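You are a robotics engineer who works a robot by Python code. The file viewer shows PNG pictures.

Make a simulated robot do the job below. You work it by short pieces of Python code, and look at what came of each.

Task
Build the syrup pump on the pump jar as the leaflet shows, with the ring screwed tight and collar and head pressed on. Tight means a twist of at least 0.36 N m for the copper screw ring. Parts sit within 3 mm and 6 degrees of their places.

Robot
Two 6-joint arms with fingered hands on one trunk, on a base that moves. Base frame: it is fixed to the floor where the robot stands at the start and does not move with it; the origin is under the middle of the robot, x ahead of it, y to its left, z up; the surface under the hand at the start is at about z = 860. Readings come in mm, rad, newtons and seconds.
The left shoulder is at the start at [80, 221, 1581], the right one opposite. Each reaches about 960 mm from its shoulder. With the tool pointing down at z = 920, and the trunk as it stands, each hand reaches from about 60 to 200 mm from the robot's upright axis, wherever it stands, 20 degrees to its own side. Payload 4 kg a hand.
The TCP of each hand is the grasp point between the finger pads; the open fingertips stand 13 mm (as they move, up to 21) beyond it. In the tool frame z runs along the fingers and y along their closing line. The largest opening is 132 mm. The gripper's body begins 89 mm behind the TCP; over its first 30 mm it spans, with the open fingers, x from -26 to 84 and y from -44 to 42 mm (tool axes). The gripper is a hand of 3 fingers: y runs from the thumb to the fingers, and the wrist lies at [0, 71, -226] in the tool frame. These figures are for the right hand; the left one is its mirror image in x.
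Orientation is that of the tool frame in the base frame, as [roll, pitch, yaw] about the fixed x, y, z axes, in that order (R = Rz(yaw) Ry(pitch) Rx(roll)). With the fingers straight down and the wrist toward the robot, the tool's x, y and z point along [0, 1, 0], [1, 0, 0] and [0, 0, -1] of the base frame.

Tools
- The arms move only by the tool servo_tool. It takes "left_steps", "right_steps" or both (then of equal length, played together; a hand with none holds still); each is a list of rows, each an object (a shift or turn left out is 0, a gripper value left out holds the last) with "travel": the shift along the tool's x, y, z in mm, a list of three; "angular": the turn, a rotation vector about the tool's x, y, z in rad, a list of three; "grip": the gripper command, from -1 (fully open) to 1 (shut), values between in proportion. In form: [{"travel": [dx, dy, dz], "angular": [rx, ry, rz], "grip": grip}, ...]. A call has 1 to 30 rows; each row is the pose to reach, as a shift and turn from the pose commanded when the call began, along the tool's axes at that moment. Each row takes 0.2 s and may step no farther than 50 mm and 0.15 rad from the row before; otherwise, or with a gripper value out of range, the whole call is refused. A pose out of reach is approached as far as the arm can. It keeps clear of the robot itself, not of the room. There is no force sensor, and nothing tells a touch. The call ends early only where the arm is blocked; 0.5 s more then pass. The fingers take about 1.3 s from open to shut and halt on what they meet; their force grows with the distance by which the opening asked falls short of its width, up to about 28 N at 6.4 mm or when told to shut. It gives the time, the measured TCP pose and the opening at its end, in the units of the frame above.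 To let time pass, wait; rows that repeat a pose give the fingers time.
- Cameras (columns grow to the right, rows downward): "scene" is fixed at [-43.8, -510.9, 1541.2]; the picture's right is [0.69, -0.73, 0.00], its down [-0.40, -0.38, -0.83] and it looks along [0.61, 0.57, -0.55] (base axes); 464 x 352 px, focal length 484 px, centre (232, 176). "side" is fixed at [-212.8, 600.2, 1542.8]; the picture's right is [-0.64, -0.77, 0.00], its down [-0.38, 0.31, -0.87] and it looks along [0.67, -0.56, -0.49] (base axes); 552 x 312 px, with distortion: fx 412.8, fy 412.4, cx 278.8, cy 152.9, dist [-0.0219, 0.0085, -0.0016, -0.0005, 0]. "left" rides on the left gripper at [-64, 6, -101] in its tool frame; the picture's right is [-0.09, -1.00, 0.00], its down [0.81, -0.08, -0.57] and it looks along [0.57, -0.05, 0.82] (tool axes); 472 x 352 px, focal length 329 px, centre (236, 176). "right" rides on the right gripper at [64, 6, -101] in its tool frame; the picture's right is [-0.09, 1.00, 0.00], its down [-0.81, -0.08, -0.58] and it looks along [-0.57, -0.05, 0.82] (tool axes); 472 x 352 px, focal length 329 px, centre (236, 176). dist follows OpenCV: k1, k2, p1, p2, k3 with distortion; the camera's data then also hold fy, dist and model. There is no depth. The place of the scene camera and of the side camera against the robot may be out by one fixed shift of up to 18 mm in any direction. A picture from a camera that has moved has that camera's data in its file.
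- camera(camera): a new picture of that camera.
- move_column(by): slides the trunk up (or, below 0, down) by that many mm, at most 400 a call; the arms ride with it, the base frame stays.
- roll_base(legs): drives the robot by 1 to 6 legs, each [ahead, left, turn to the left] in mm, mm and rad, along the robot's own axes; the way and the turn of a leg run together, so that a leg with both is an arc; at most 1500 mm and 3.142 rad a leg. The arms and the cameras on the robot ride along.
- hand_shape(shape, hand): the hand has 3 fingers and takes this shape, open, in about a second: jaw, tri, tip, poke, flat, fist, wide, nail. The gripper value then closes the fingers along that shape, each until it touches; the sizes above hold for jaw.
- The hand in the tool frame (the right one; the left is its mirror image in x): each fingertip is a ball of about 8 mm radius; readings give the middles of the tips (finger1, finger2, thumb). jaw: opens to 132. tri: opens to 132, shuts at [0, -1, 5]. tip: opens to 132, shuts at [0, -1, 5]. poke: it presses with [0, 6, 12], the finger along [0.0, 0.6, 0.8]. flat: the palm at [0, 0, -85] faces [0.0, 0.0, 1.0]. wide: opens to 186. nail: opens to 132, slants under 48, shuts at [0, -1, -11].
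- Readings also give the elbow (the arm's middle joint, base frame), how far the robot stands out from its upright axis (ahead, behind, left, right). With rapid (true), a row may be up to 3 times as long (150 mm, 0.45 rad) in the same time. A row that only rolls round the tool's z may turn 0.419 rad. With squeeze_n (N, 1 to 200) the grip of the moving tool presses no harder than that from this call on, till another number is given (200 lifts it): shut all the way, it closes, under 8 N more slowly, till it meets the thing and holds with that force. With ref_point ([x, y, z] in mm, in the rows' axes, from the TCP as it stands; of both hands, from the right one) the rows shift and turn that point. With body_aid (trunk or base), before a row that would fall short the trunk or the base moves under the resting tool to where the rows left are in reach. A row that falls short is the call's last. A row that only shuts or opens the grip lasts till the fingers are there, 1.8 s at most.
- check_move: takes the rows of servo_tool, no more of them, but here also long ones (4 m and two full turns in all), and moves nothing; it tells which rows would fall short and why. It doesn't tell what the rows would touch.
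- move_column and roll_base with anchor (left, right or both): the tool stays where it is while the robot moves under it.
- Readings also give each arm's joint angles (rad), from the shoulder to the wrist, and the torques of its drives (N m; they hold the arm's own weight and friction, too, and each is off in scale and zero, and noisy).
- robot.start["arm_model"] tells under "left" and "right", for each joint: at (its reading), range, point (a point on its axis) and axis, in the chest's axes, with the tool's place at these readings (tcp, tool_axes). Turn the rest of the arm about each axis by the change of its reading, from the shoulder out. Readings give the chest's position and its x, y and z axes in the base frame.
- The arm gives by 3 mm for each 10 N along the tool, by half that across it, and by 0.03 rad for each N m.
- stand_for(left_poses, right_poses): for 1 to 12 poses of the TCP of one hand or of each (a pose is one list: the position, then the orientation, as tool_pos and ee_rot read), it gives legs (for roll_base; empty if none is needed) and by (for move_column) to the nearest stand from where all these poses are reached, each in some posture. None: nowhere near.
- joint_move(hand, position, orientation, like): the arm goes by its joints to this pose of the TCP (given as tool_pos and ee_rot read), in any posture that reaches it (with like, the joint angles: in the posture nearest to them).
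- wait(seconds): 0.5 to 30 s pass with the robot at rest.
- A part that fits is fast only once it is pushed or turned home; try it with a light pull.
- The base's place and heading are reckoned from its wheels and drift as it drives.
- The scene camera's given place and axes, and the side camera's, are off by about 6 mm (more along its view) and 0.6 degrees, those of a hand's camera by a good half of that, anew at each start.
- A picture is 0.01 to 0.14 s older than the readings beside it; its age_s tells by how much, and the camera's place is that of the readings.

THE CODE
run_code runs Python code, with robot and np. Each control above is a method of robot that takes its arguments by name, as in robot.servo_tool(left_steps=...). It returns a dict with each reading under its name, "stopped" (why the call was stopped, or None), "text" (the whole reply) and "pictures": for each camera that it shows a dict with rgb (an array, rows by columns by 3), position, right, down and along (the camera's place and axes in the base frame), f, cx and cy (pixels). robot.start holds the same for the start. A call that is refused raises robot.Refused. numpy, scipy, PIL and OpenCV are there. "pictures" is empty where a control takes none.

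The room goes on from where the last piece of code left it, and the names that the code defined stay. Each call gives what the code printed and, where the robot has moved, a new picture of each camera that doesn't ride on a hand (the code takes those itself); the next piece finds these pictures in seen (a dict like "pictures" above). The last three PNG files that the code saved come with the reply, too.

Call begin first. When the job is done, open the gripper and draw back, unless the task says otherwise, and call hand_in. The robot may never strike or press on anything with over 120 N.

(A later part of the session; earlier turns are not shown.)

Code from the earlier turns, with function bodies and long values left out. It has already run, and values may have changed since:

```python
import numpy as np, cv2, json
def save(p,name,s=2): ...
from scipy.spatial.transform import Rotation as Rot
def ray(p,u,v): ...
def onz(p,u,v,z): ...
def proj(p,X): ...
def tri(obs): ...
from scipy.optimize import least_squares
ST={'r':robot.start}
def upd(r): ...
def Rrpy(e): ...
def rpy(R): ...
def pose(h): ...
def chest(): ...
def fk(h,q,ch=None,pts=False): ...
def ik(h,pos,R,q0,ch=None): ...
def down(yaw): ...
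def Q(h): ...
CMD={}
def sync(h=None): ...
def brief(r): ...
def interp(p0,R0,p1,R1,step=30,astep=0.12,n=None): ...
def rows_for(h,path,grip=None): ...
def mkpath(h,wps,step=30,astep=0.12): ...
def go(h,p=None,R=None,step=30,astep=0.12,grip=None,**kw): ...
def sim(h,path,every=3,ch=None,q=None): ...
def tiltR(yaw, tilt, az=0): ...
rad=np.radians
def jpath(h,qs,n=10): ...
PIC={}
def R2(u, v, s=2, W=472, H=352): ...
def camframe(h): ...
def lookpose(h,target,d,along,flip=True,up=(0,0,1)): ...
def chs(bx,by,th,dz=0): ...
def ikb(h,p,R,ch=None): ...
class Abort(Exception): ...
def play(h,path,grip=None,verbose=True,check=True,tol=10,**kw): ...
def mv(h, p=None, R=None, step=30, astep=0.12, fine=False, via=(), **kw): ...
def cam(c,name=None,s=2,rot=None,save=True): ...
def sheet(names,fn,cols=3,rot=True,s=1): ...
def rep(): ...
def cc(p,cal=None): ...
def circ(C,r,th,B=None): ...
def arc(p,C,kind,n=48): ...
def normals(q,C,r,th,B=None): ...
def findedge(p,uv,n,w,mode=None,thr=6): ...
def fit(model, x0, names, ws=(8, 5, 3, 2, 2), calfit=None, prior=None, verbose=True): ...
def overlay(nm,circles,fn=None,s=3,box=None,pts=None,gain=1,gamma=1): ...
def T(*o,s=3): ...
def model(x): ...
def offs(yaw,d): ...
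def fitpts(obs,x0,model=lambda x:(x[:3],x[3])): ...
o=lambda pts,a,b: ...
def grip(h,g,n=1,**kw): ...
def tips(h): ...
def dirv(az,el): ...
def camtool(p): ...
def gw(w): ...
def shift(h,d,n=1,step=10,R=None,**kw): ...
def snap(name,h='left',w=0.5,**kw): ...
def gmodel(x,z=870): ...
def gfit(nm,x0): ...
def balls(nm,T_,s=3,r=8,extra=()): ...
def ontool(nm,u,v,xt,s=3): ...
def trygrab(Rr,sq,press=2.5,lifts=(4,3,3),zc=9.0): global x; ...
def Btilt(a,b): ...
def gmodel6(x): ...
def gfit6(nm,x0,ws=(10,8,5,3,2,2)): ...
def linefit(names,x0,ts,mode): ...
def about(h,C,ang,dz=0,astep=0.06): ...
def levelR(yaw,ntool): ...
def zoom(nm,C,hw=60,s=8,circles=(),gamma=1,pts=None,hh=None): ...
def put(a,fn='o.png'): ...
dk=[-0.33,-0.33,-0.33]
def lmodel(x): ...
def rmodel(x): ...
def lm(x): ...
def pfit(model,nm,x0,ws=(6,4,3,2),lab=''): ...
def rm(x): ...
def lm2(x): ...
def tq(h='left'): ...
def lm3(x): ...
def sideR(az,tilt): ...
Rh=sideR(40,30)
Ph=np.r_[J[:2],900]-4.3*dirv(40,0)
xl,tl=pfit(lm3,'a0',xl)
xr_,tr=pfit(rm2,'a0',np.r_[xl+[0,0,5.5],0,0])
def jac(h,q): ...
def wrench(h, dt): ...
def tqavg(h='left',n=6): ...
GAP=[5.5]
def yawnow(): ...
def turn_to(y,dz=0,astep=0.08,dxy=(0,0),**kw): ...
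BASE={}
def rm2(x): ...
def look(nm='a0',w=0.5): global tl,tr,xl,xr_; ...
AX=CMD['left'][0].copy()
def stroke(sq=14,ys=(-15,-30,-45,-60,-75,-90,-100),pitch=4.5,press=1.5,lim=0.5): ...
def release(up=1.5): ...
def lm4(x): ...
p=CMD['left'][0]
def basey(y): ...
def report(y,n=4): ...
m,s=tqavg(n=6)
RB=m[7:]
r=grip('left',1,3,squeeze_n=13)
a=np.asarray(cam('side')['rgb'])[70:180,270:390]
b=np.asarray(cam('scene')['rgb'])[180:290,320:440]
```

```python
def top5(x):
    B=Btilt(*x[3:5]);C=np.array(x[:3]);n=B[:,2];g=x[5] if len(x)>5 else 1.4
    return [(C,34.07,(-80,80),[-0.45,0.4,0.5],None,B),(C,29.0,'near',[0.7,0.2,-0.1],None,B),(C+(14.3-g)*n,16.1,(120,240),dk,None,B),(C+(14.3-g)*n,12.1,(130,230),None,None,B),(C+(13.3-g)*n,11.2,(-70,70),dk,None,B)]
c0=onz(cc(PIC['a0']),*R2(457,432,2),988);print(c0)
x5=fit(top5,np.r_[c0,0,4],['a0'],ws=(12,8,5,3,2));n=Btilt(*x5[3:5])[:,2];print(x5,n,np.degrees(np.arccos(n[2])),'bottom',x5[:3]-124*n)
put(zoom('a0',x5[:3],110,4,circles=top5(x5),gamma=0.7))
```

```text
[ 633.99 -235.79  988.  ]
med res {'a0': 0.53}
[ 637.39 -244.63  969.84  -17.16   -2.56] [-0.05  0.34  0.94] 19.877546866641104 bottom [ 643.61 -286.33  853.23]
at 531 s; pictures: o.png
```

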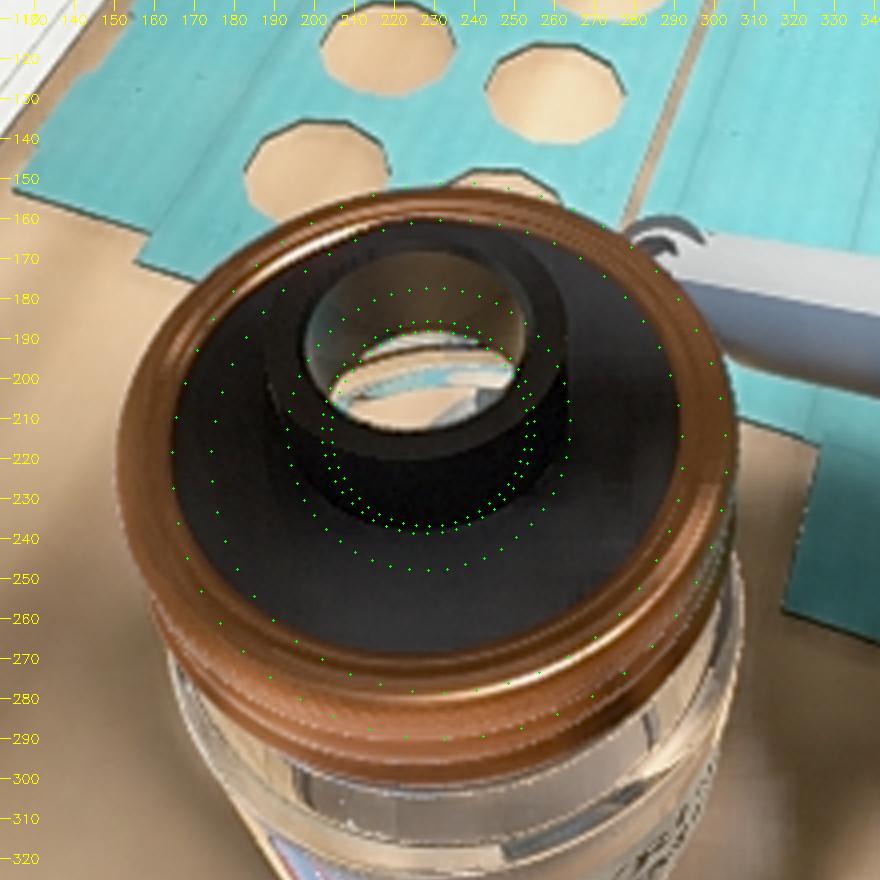

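```python
q=cc(PIC['a0'])
th=np.linspace(0,2*np.pi,1441)
def dist2(q,C,r,B,P):
    uv=proj(q,circ(C,r,th,B));d=uv-P;i=np.argmin((d**2).sum(1));t=uv[(i+1)%1440]-uv[i%1440];t/=np.linalg.norm(t);return t[0]*d[i,1]-t[1]*d[i,0]
def res(x):
    m=top5(x);out=[]
    for j,pts in ((0,[(151,220),(230,152),(306,212)]),(1,[(164,218),(228,269),(291,212)]),(2,[(227,220),(188,190),(263,190)]),(4,[(226,168),(197,190),(253,189)])):
        for u,v in pts: out.append(dist2(q,m[j][0],m[j][1],m[j][5],np.array([471-u,351-v])))
    return np.array(out)
s=least_squares(res,[638,-242,985,2,4],diff_step=1e-5);print(s.x,s.fun)
x5=fit(top5,s.x,['a0'],ws=(3,2,2));n=Btilt(*x5[3:5])[:,2];print(x5,n,np.degrees(np.arccos(n[2])),'bottom',x5[:3]-124*n)
put(zoom('a0',x5[:3],110,4,circles=top5(x5),gamma=0.7))
```

```text
[ 637.71 -241.21  984.95    2.07    5.5 ] [-0.28  0.48 -0.77  1.24 -1.93  2.28  0.71  1.47  0.54 -1.54 -1.59 -1.2 ]
med res {'a0': 0.37}
[ 637.87 -241.27  984.49    2.27    5.63] [ 0.11 -0.05  0.99] 6.959265439446749 bottom [ 623.93 -235.66  861.4 ]
at 531 s; pictures: o.png
```

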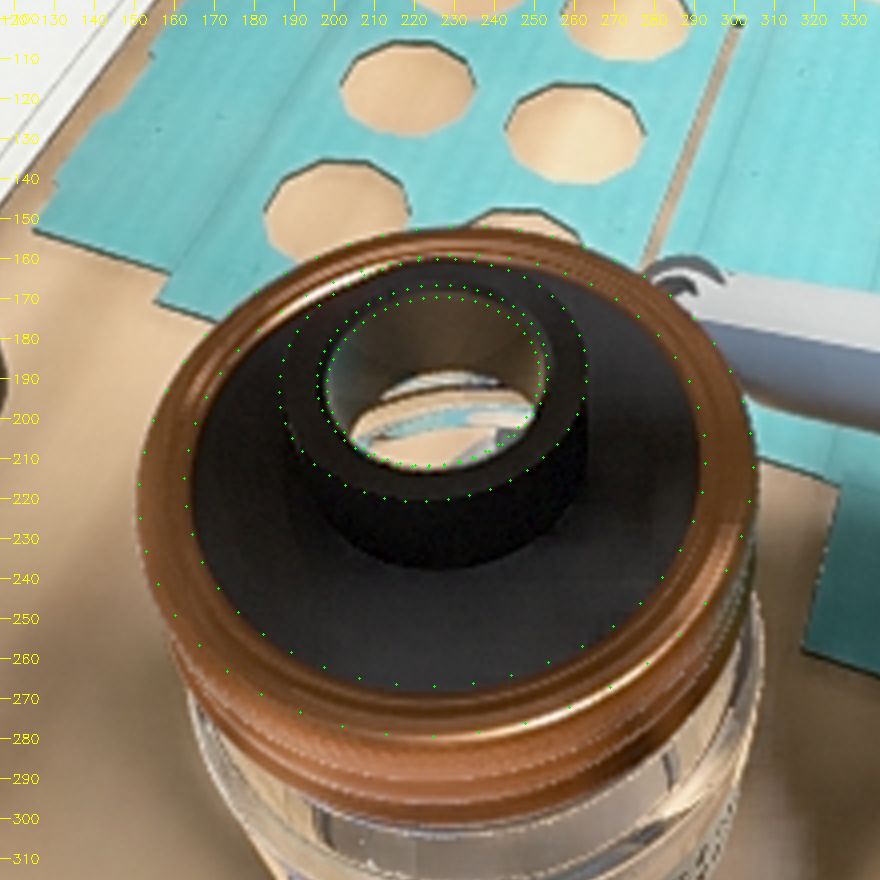

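```python
ax=np.cross(n,[0,0,1]);ax/=np.linalg.norm(ax);piv=np.array([653.7,-247.7,860.])
p0,R0=CMD['right'];path=[]
for k in range(1,9):
    Z=Rot.from_rotvec(ax*rad(6)*k/8).as_matrix();path.append((piv+Z@(p0-piv),Z@R0))
play('right',path)
snap('a0');x5=fit(top5,np.r_[626,-236,984,0.3,0.8],['a0'],ws=(12,8,5,3,2));n=Btilt(*x5[3:5])[:,2];print(x5,np.degrees(np.arccos(n[2])))
grip('right',1,3,squeeze_n=3);grip('right',gw(100));grip('right',gw(100),2)
play('right',interp(*CMD['right'],Ph,Rh,3,0.03))
snap('a1',w=1.5);x5=fit(top5,x5,['a1'],ws=(12,8,5,3,2));n=Btilt(*x5[3:5])[:,2];print(x5,np.degrees(np.arccos(n[2])))
cam('right','b1',save=False)
put(np.hstack([overlay('a1',top5(x5),s=2,gamma=0.7),overlay('b1',[],s=2)]))
```

```text
right at [ 622.  -239.3  896.8] rpy [-169.02   62.45 -130.29] err [0.23 0.56 0.  ] aerr [0.22 0.11 0.09] w 68.4 t 532.8
med res {'a0': 0.32}
[ 624.26 -235.68  986.17    2.03    2.02] 3.278663195357946
right at [ 625.7 -241.2  898.7] rpy [ 179.74   59.93 -140.15] err [ 0.19  0.16 -1.3 ] aerr [0.06 0.14 0.08] w 99.1 t 537.6
med res {'a1': 0.31}
[ 624.35 -235.55  986.23    2.07    2.  ] 3.299076515930692
at 539 s; pictures: scene, side, o.png
```

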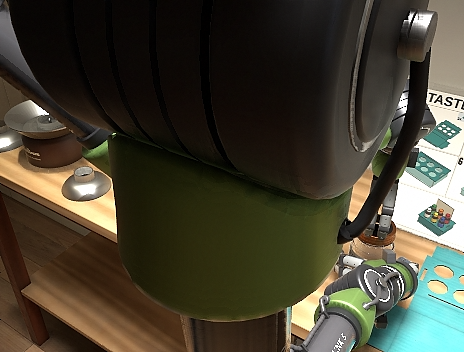

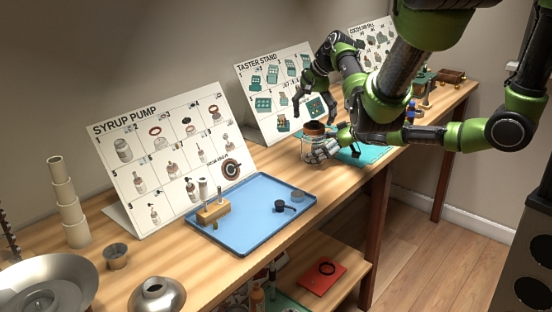

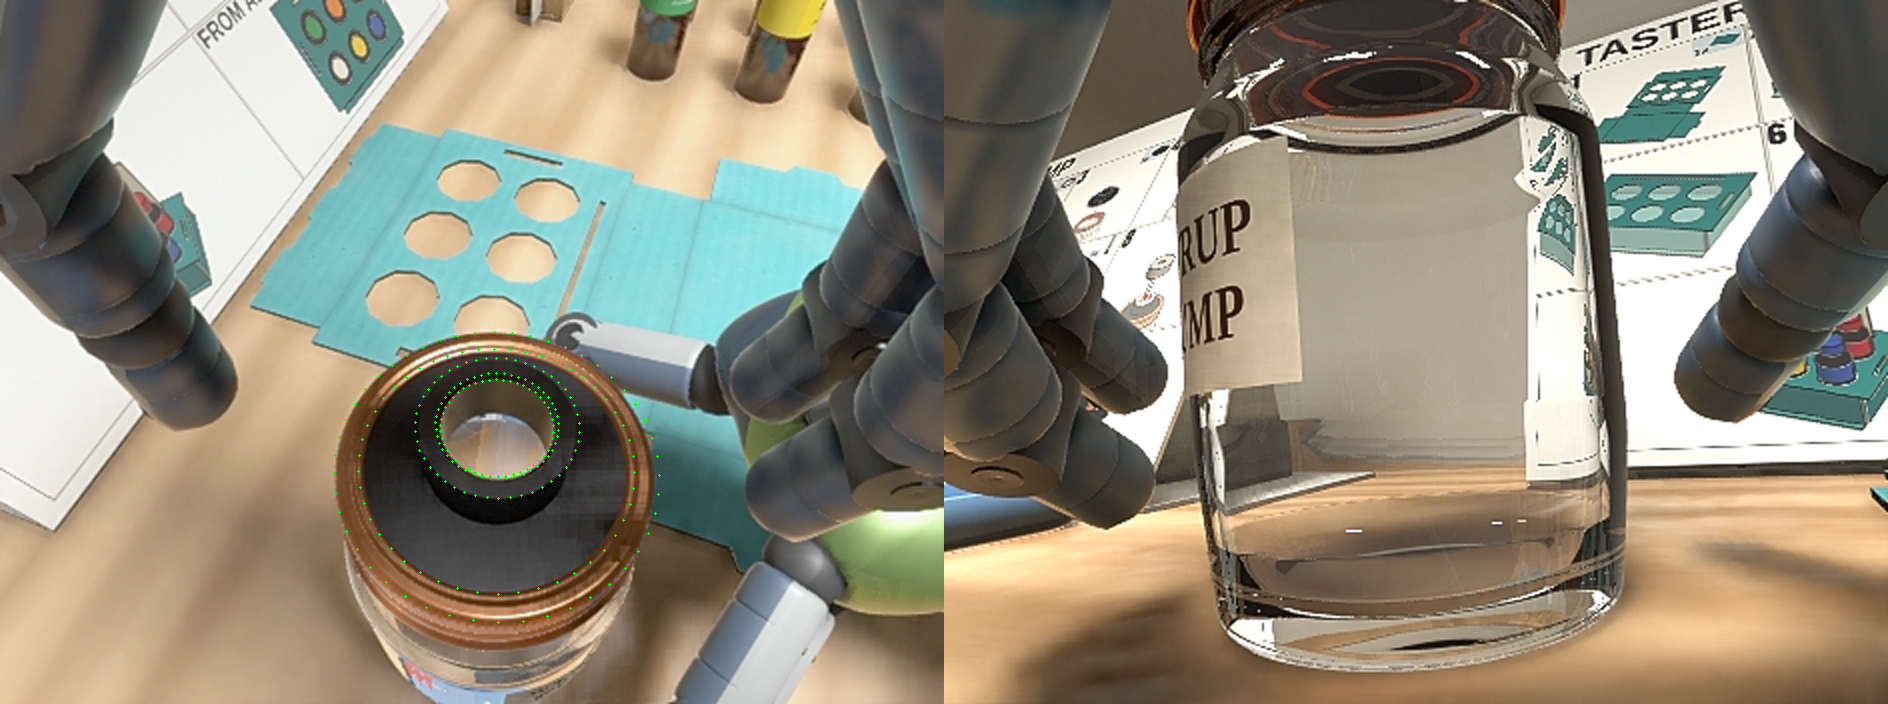

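```python
xl=np.array([624.3,-235.6,982.5]);GAP[0]=1.4;look();print(xl,xr_)
J=np.r_[xr_[:2],980.]
Ph=np.r_[J[:2],908]-4.3*dirv(40,0)+0.5*dirv(130,0)
play('right',interp(*CMD['right'],Ph,Rh,3,0.03)+[(Ph,Rh)])
grip('right',gw(90));cam('right','b0',save=False)
r=grip('right',1,squeeze_n=5);r=grip('right',1,3);print(r['right_gripper_width'],tips('right').tolist())
r=grip('right',1,4,squeeze_n=14);r=grip('right',1,4,squeeze_n=200);print(r['right_gripper_width'],tips('right').tolist(),pose('right')[0])
cam('right','b1',save=False)
turn_to(-30);look()
R_=CMD['left'][1];shift('left',R_@np.array([tr[0],tr[1],tr[2]-8]),n=2,step=5,verbose=False);look()
shift('left',R_@np.array([tr[0],tr[1],tr[2]+3.5]),n=2,step=4,verbose=False);look()
put(np.hstack([overlay('b0',[],s=2),overlay('b1',[],s=2)]))
overlay('a0',lm3(xl)+rm2(xr_),'o2.png',s=2,gamma=0.7);
```

```text
yaw cmd -65.0 meas -64.9 ring tool [ 1.58  2.77 30.33] lid tool [ 3.16  2.75 31.75] gap 1.41 w 97.0
[ 625.59 -237.69  981.65] [ 624.9  -236.26  983.06]
right at [ 622.  -239.   907.4] rpy [ 179.74   59.93 -140.15] err [ 0.72 -0.36 -0.6 ] aerr [0.06 0.14 0.08] w 99.1 t 540.7
73.7 [[12.0, 43.9, 5.1], [-11.8, 44.5, 5.4], [0.2, -45.9, 4.7]]
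69.6 [[12.0, 43.9, 5.1], [-11.3, 43.3, 5.7], [0.3, -44.0, 4.2]] [ 622.1 -239.1  907.2]
yaw cmd -30.0 meas -29.7 ring tool [-2.25  2.87 30.74] lid tool [-0.92  3.46 32.18] gap 1.42 w 97.0
yaw cmd -30.0 meas -29.7 ring tool [-0.45  0.17  8.93] lid tool [ 0.83  0.67 10.21] gap 1.27 w 97.0
yaw cmd -30.0 meas -29.9 ring tool [-0.58  0.21 -3.66] lid tool [ 0.71  0.69 -2.43] gap 1.22 w 97.0
at 552 s; pictures: scene, side, o.png, o2.png
```

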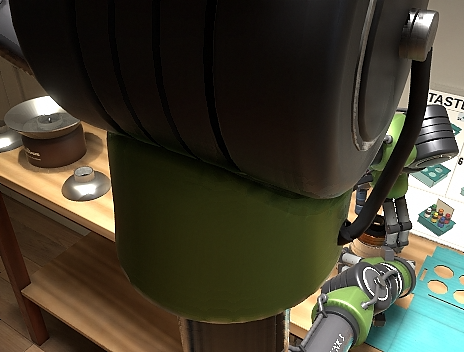

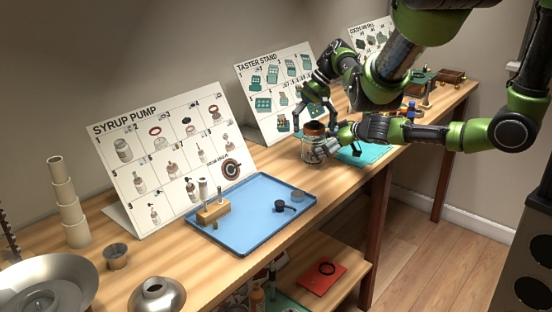

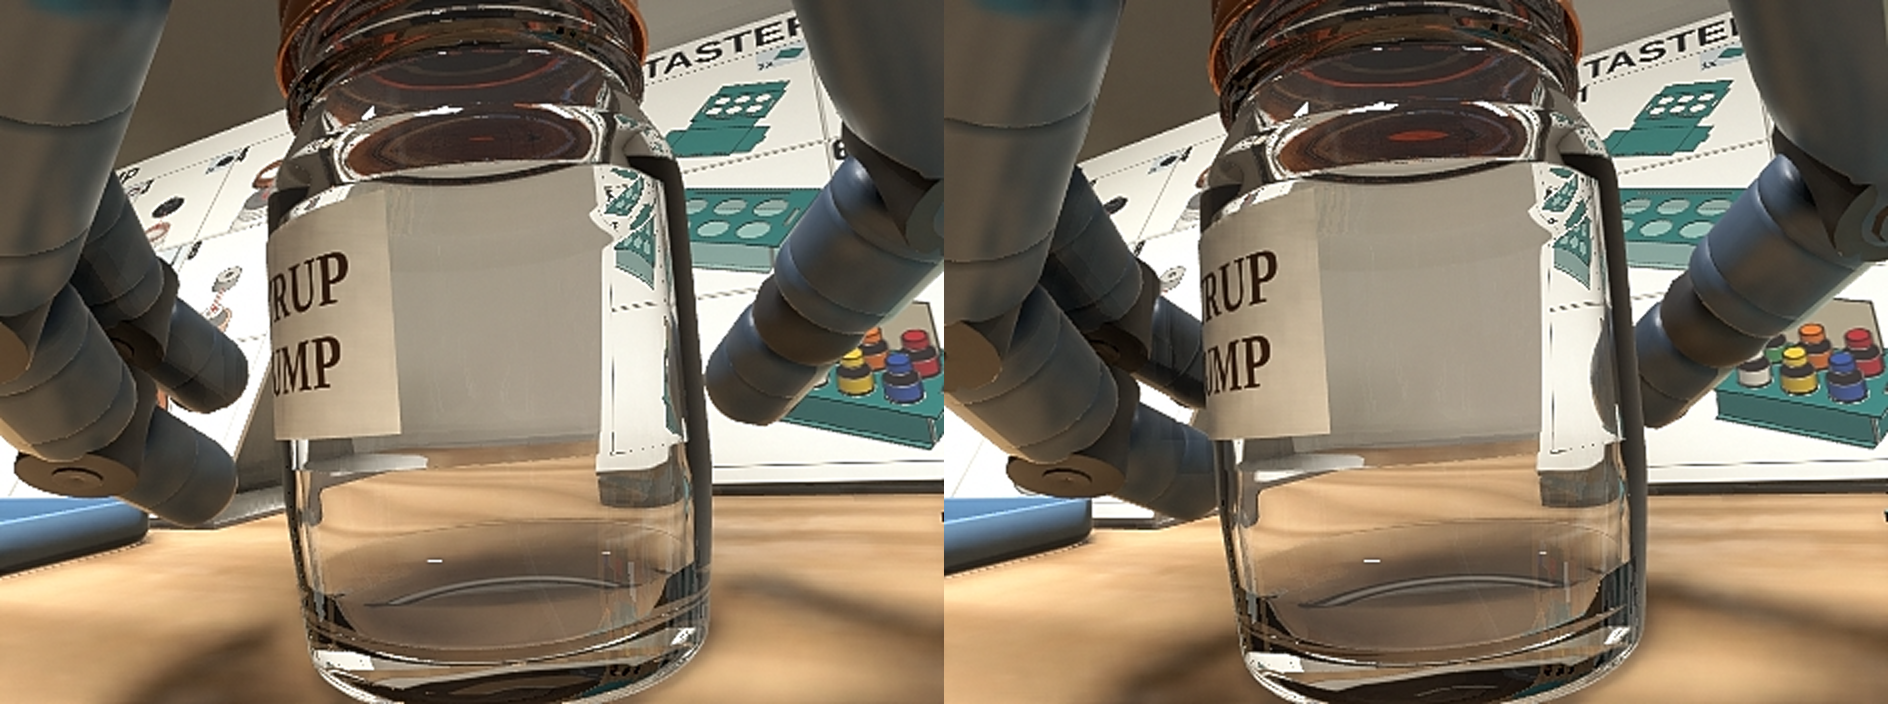

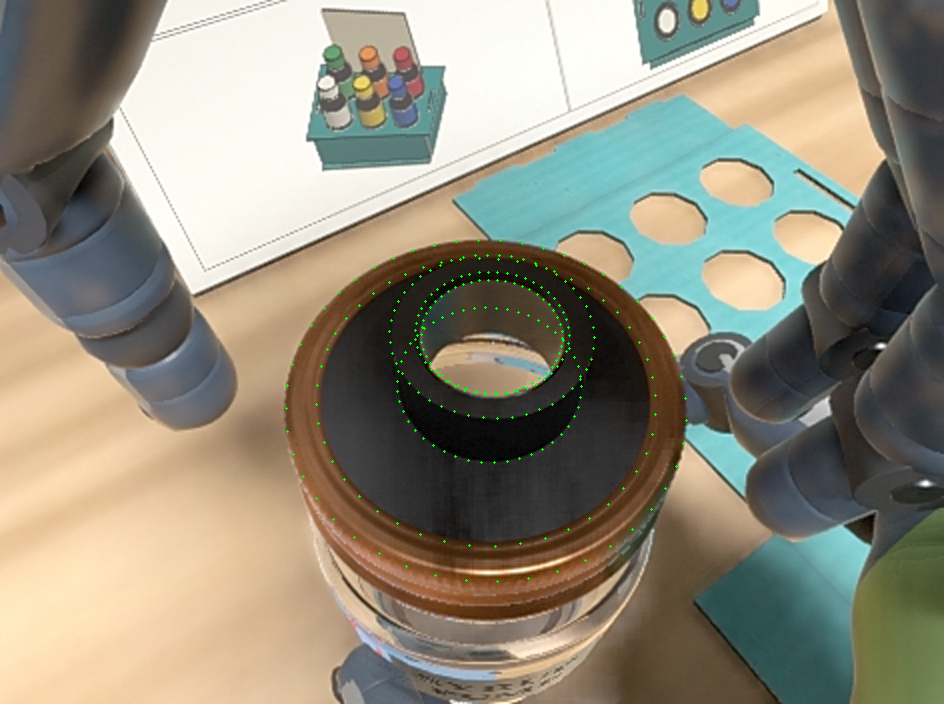

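```python
grip('left',gw(86));R_=CMD['left'][1];shift('left',R_@np.array([tr[0],tr[1],0]),n=2,verbose=False)
turn_to(-2);look();R_=CMD['left'][1];shift('left',R_@np.array([tr[0],tr[1],0]),n=2,verbose=False)
turn_to(-6,astep=0.03);look()
B0,s=tqavg(n=8);print(B0,s)
for sq in (6,10,14,20,28):
    r=grip('left',1,4,squeeze_n=sq);print(sq,r['left_gripper_width'],tips('left').tolist())
look();m,s=tqavg(n=6);print(wrench('left',m[:7]-B0[:7]),wrench('right',m[7:]-B0[7:]))
cam('right','b1',save=False)
put(np.hstack([overlay('a0',[],s=2,gamma=0.7),overlay('b1',[],s=2)]))
```

```text
yaw cmd -2.0 meas -1.7 ring tool [ 0.18  0.24 -3.6 ] lid tool [ 0.99  1.09 -2.42] gap 1.18 w 87.1
yaw cmd -6.0 meas -5.8 ring tool [-0.13 -0.07 -3.72] lid tool [ 0.86  0.77 -2.5 ] gap 1.22 w 87.1
[-0.52 20.66  0.31  8.11 -0.34 -0.29  0.06  0.55  7.35 -0.98  8.71 -0.09  0.78  0.23] [0.19 0.17 0.17 0.12 0.03 0.04 0.02 0.09 0.08 0.1  0.09 0.02 0.02 0.02]
6 65.4 [[-12.1, 39.7, 5.0], [12.1, 40.1, 4.7], [0.4, -42.5, 3.2]]
10 64.6 [[-12.1, 39.7, 5.0], [12.1, 40.1, 4.7], [-0.5, -41.1, 4.2]]
14 64.0 [[-12.0, 39.2, 5.6], [12.1, 40.1, 4.7], [-0.5, -41.1, 4.2]]
20 63.5 [[-12.0, 39.2, 5.6], [12.1, 40.1, 4.7], [-0.5, -40.8, 4.2]]
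28 63.0 [[-12.0, 39.2, 5.6], [12.1, 40.1, 4.7], [-0.5, -40.8, 4.2]]
yaw cmd -6.0 meas -5.8 ring tool [-0.24  0.16 -4.34] lid tool [ 0.83  1.07 -3.  ] gap 1.33 w 63.0
[-1.4   1.61  2.14 -0.28 -0.4  -0.14] [ 0.02 -0.36 -0.31 -0.01 -0.08 -0.07]
at 572 s; pictures: scene, side, o.png
```

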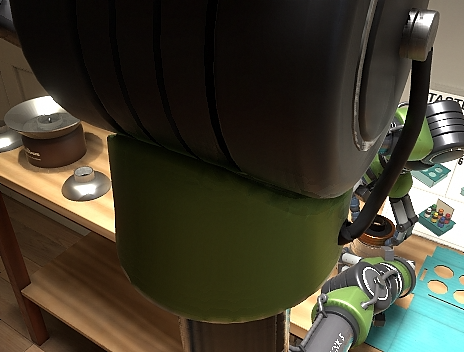

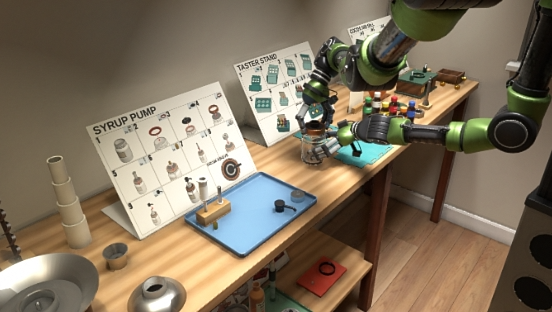

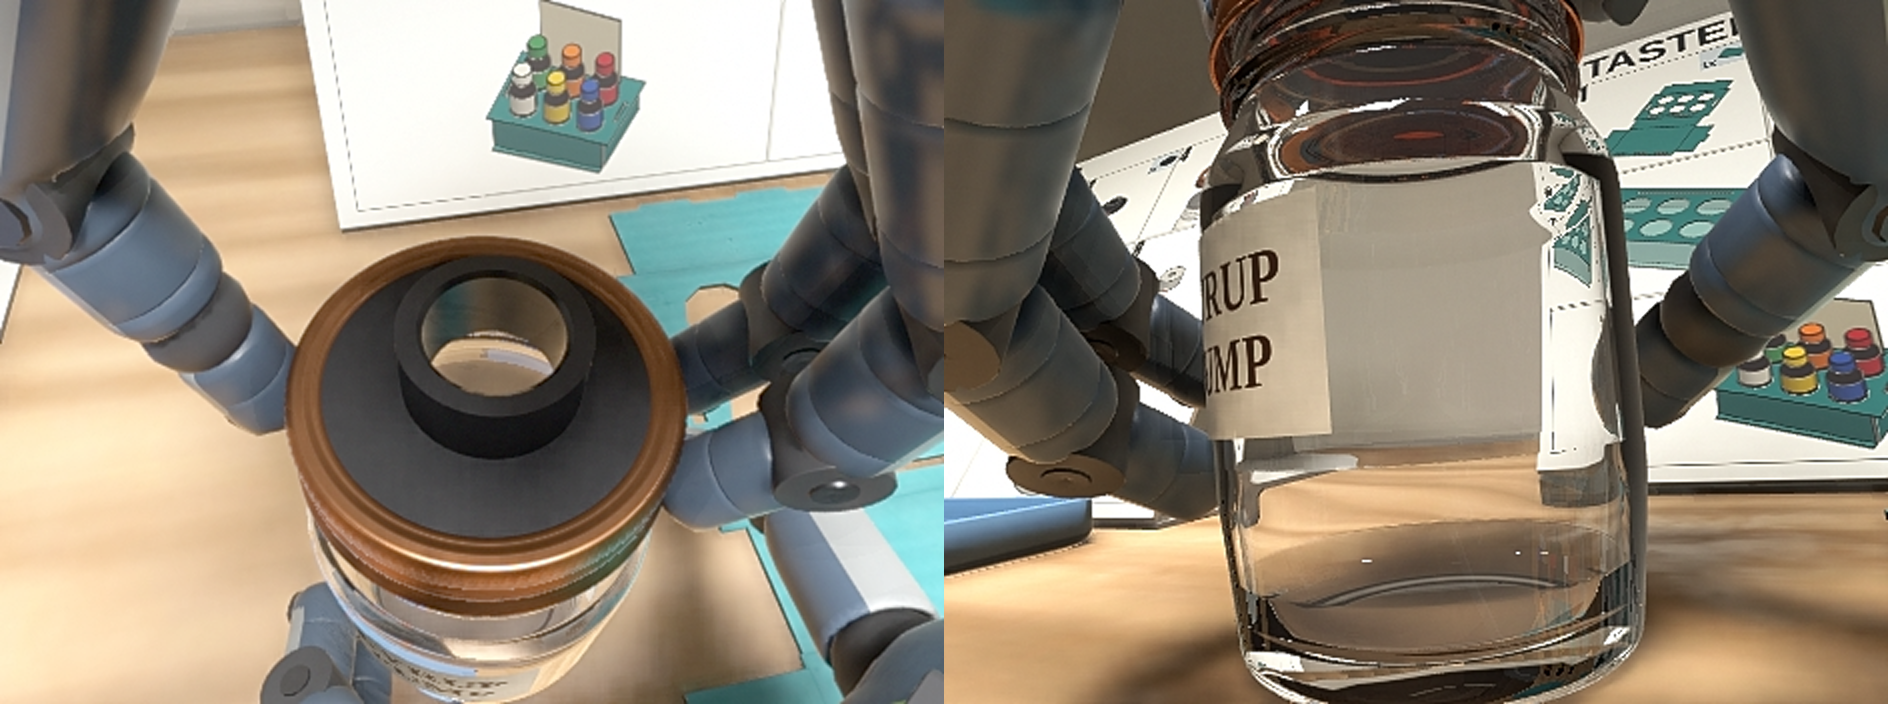

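```python
shift('left',[0,0,-1.5],n=2,verbose=False)
B1,s=tqavg(n=8);y0=yawnow();Rr0=camtool(cam('right','bref',save=False))[1]
def lshift(nm,ref='bref',box=(120,215,150,185)):
    # shift of the label (on the jar) and of the leaflet in the right picture, px
    out=[]
    for (r0,r1,c0,c1) in ((120,195,130,190),(20,125,335,385),(75,150,75,125)):
        A=cv2.cvtColor(np.ascontiguousarray(np.asarray(PIC[ref]['rgb'])[::-1,::-1]),cv2.COLOR_RGB2GRAY).astype(np.float32)
        Bq=cv2.cvtColor(np.ascontiguousarray(np.asarray(PIC[nm]['rgb'])[::-1,::-1]),cv2.COLOR_RGB2GRAY).astype(np.float32)
        (dx,dy),_=cv2.phaseCorrelate(A[r0:r1,c0:c1].copy(),Bq[r0:r1,c0:c1].copy(),cv2.createHanningWindow((c1-c0,r1-r0),cv2.CV_32F));out+=[dx,dy]
    return np.array(out)
def step(dy):
    turn_to(yawnow()+dy,astep=0.02);m,s=tqavg(n=5);look(w=0)
    dl=m[:7]-B1[:7]-(basey2(yawnow())-basey2(y0));wl=wrench('left',dl);wr=wrench('right',m[7:]-B1[7:])
    Rr=camtool(cam('right','b1',save=False))[1]
    print('    L',wl,'R',wr,'\n    Lraw',dl[[4,5,6]],'Rraw',(m-B1)[[11,12,13]],'Rrot',np.degrees(Rot.from_matrix(Rr@Rr0.T).as_rotvec()),'px',lshift('b1'),tips('left')[:,0])
    return wl,wr
def basey2(y):
    ks=sorted(BASE);return np.array([np.polyval(np.polyfit(ks,[BASE[k][i] for k in ks],2),y) for i in range(7)])
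for k in range(5):
    wl,wr=step(-2)
    if -wl[5]>0.6 or wr[5]>0.6 or np.linalg.norm(wl[:2])>6 or np.linalg.norm(tr[:2])>2.5: break
put(np.hstack([overlay('a0',[],s=2,gamma=0.7),overlay('b1',[],s=2)]))
```

```text
yaw cmd -8.0 meas -7.3 ring tool [-0.28  0.01 -4.75] lid tool [ 0.59  0.84 -3.58] gap 1.16 w 63.0
    L [-0.77  1.22  0.82 -0.09 -0.2  -0.26] R [-0.08 -0.83  1.59 -0.   -0.09  0.15] 
    Lraw [-0.23  0.02 -0.15] Rraw [-0.07  0.21  0.04] Rrot [-0.02 -0.01 -0.43] px [-0.7   0.51 -1.4   0.16 -1.28 -0.4 ] [-12.   12.   -0.5]
yaw cmd -10.0 meas -9.0 ring tool [-0.36  0.08 -4.72] lid tool [ 0.5   0.86 -3.53] gap 1.18 w 62.8
    L [ 1.02  2.72  1.89  0.03  0.11 -0.34] R [ 0.21 -1.93  2.34  0.01 -0.18  0.27] 
    Lraw [-0.74 -0.06 -0.28] Rraw [-0.17  0.24  0.05] Rrot [-0.1  -0.01 -0.65] px [-1.12  1.   -3.43  0.79 -3.47 -0.73] [-12.   12.   -0.5]
yaw cmd -12.0 meas -10.7 ring tool [-0.32  0.12 -4.82] lid tool [ 0.36  0.87 -3.87] gap 0.93 w 62.8
    L [-2.11  4.4   0.84 -0.43 -0.4  -0.62] R [ 0.61 -2.39  3.47  0.03 -0.1   0.38] 
    Lraw [-0.49 -0.09 -0.43] Rraw [-0.17  0.35  0.11] Rrot [-0.14  0.01 -0.91] px [-1.8   1.22 -3.41  1.09 -3.3  -1.14] [-12.   12.   -0.5]
at 586 s; pictures: scene, side, o.png
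```

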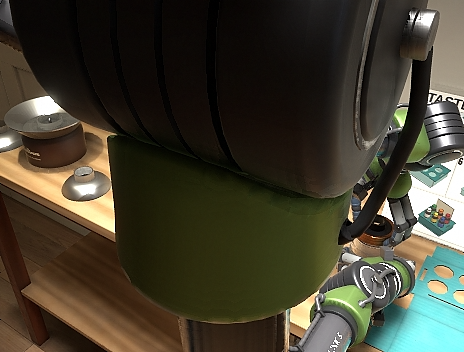

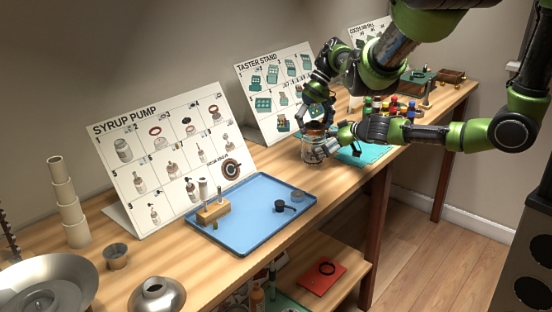

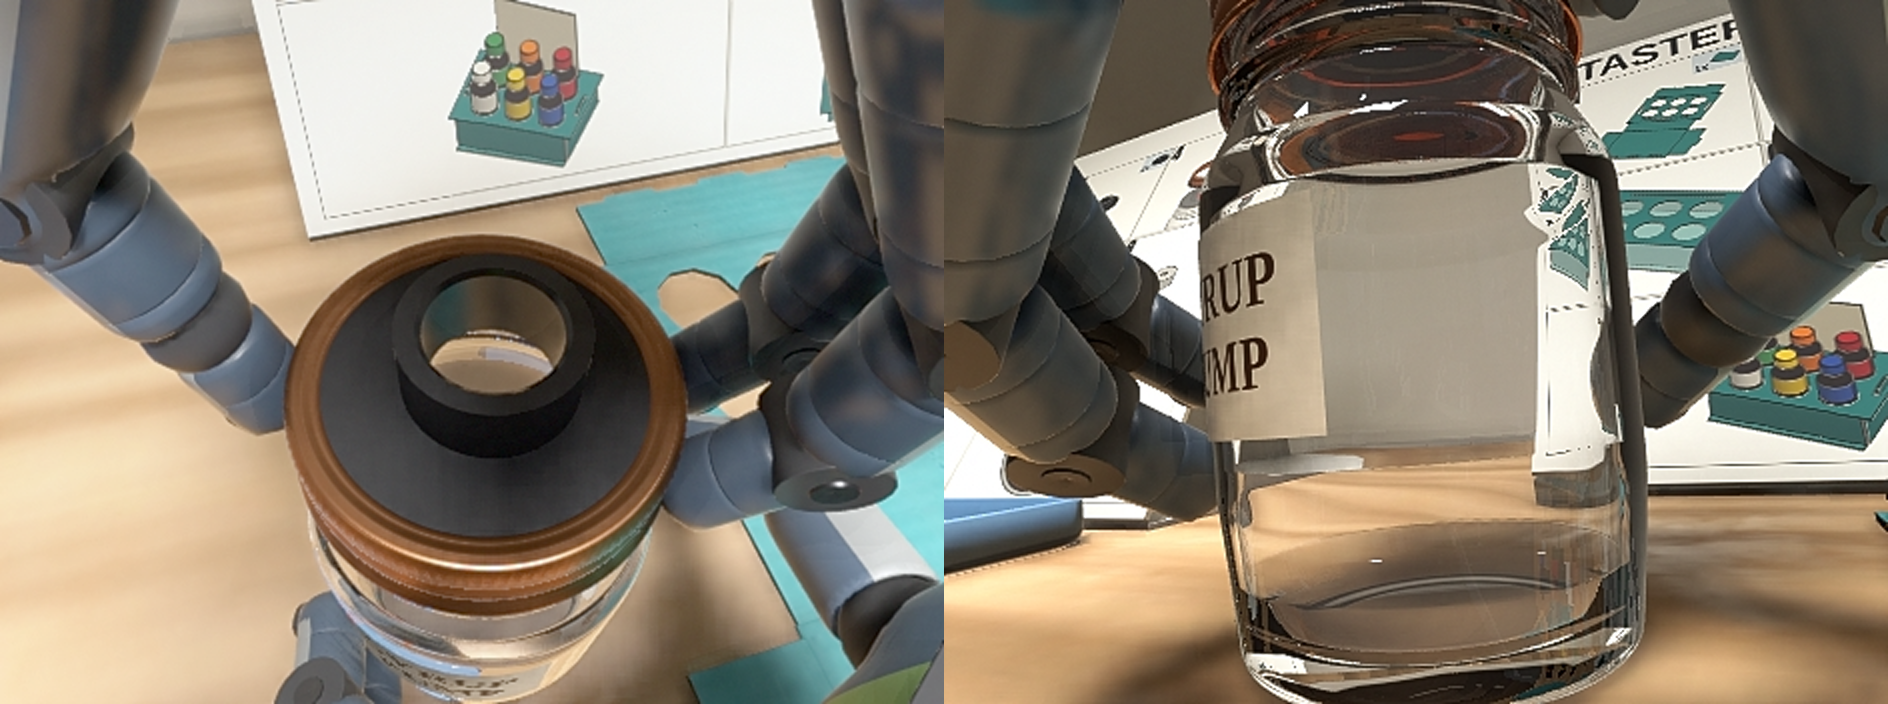

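```python
wl,wr=step(-2)
wl,wr=step(-1.0) if -wl[5]<0.75 else (wl,wr)
put(np.hstack([overlay('a0',[],s=2,gamma=0.7),overlay('b1',[],s=2)]))
```

```text
yaw cmd -14.0 meas -12.8 ring tool [-0.32  0.13 -4.75] lid tool [ 0.51  0.84 -3.69] gap 1.05 w 62.8
    L [ 1.4   3.02  0.56  0.1   0.21 -0.44] R [ 0.36 -2.55  4.05  0.03  0.06  0.53] 
    Lraw [-0.76 -0.01 -0.42] Rraw [-0.16  0.42  0.08] Rrot [-0.09  0.05 -0.96] px [-2.03  1.33 -4.92  1.52 -4.31 -0.5 ] [-12.   12.   -0.5]
yaw cmd -15.0 meas -13.7 ring tool [-0.48  0.04 -5.09] lid tool [ 0.07  0.84 -4.23] gap 0.85 w 63.0
    L [ 0.33  2.46 -0.12 -0.02  0.11 -0.55] R [ 0.3  -1.72  5.47  0.    0.05  0.5 ] 
    Lraw [-0.42  0.06 -0.51] Rraw [-0.1   0.72  0.2 ] Rrot [-0.16  0.01 -1.02] px [-2.42  1.99 -5.03  1.97 -5.43 -0.02] [-12.   12.   -0.5]
at 593 s; pictures: scene, side, o.png
```

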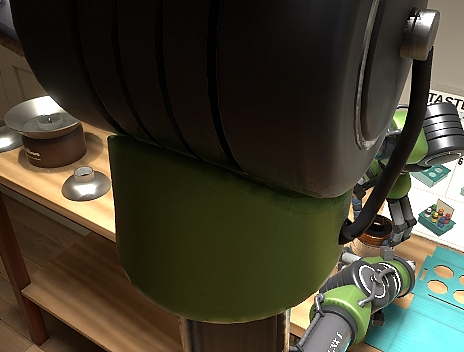

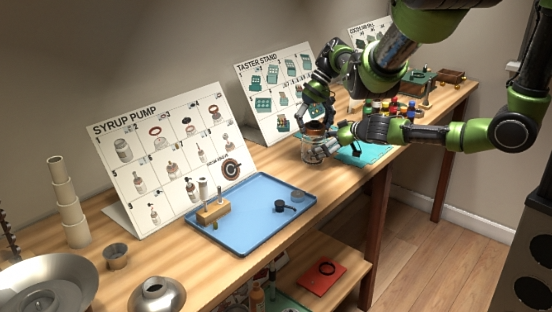

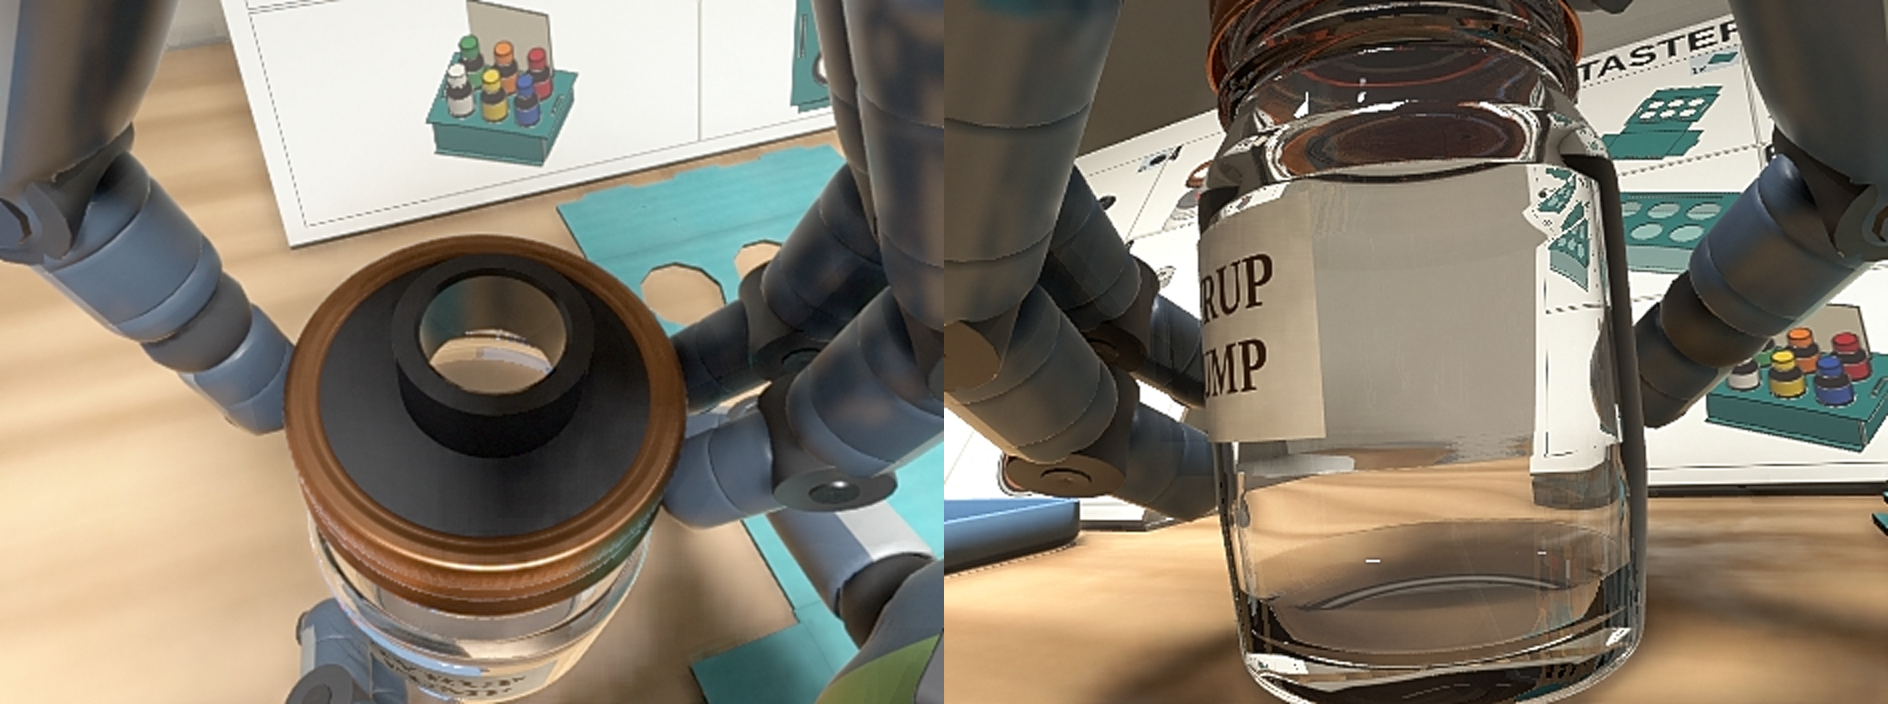

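```python
for k in range(3):
    wl,wr=step(-2)
    if -wl[5]>0.8 or wr[5]>0.75 or np.linalg.norm(wl[:2])>6 or np.linalg.norm(tr[:2])>2: break
put(np.hstack([overlay('a0',[],s=2,gamma=0.7),overlay('b1',[],s=2)]))
```

```text
yaw cmd -17.0 meas -15.3 ring tool [-0.39 -0.12 -5.13] lid tool [ 0.25  0.37 -4.23] gap 0.89 w 63.0
    L [ 0.85  2.86 -1.5   0.02  0.18 -0.58] R [ 0.43 -2.16  5.77  0.04 -0.03  0.52] 
    Lraw [-0.46  0.09 -0.56] Rraw [-0.12  0.73  0.25] Rrot [-0.3  -0.06 -1.2 ] px [-2.93  1.47 -5.2   1.97 -4.81 -1.76] [-12.   12.5  -0.5]
yaw cmd -19.0 meas -17.5 ring tool [-0.39 -0.12 -5.15] lid tool [ 0.06  0.36 -4.35] gap 0.79 w 63.0
    L [ 1.21  2.45 -0.64  0.13  0.36 -0.61] R [ 0.24 -2.54  5.58  0.07 -0.03  0.62] 
    Lraw [-0.47  0.04 -0.68] Rraw [-0.14  0.72  0.21] Rrot [-0.36 -0.23 -1.47] px [-4.48  1.76 -6.29  2.74 -5.71 -1.46] [-12.   12.5  -0.5]
yaw cmd -21.0 meas -19.1 ring tool [-0.39 -0.22 -5.12] lid tool [ 0.06  0.3  -4.38] gap 0.73 w 63.0
    L [ 0.6   1.86 -0.29  0.11  0.2  -0.73] R [ 0.45 -1.81  5.09  0.07 -0.09  0.7 ] 
    Lraw [-0.38  0.18 -0.71] Rraw [-0.14  0.89  0.17] Rrot [-0.19 -0.18 -1.53] px [-5.6   1.61 -6.98  3.53 -7.12 -0.5 ] [-12.   12.5  -0.5]
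at 603 s; pictures: scene, side, o.png
```

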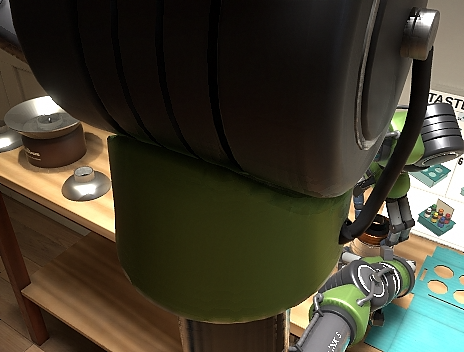

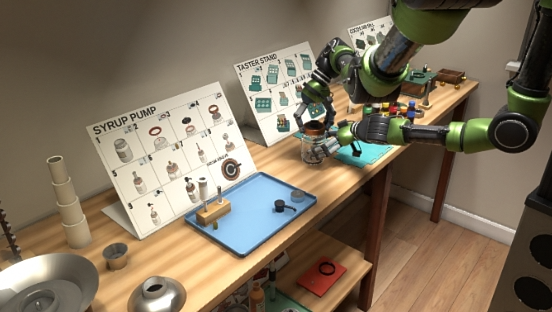

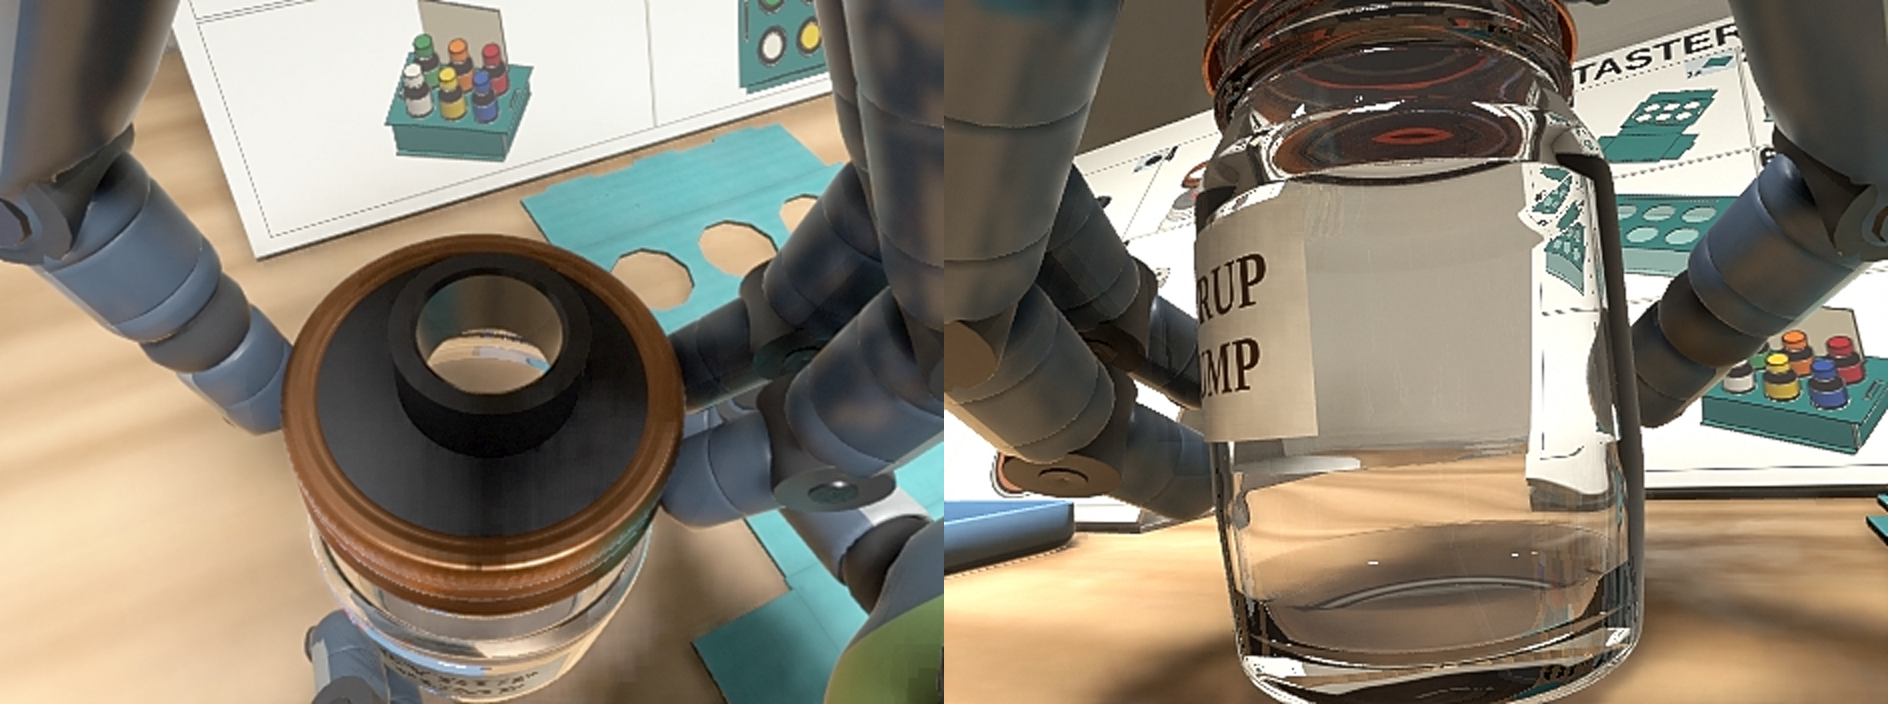

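```python
turn_to(yawnow()+2,astep=0.02)
grip('left',gw(88),squeeze_n=10);grip('left',gw(88),1)
shift('left',[0,0,45],step=8)
grip('right',1,3,squeeze_n=4);grip('right',-1,squeeze_n=28);grip('right',-1,2)
pre=Ph-85*dirv(40,0)+[0,0,25]
mv('right',pre,Rh,via=[(Ph-30*dirv(40,0)+[0,0,3],Rh)],step=12)
p,R=lookpose('right',J+[0,0,25],235,dirv(35,-10))
mv('right',p,R,via=[(pre+[0,0,50]-20*dirv(40,0),Rh)],step=15)
turn_to(-55,astep=0.12)
xl=np.array([625.,-236.5,982.5]);GAP[0]=1
look();print(xl,xr_)
cam('right','b0',save=False)
put(zoom('b0',J+[4,0,0],65,10,hh=45));overlay('b0',[],'o2.png',s=2);
```

```text
left at [ 623.1 -236.4 1024.4] rpy [179.97  -0.52 -18.79] err [-0.99  1.05  2.06] aerr [-0.2  -0.48  0.21] w 86.0 t 606.6
right at [ 557.4 -294.8  931.9] rpy [ 179.91   59.87 -139.92] err [ 1.23 -1.52 -1.1 ] aerr [-0.05  0.13  0.16] w 131.8 t 612.0
right at [ 529.6 -302.2 1021.7] rpy [-174.69   44.81 -137.68] err [-1.07  0.04  1.36] aerr [ 0.07 -0.13 -0.15] w 131.8 t 614.0
yaw cmd -55.0 meas -54.7 ring tool [ 0.56 -0.43 39.83] lid tool [ 2.13 -0.26 41.23] gap 1.39 w 86.0
[ 625.22 -236.02  982.66] [ 624.44 -234.64  984.05]
at 616 s; pictures: scene, side, o.png, o2.png
```

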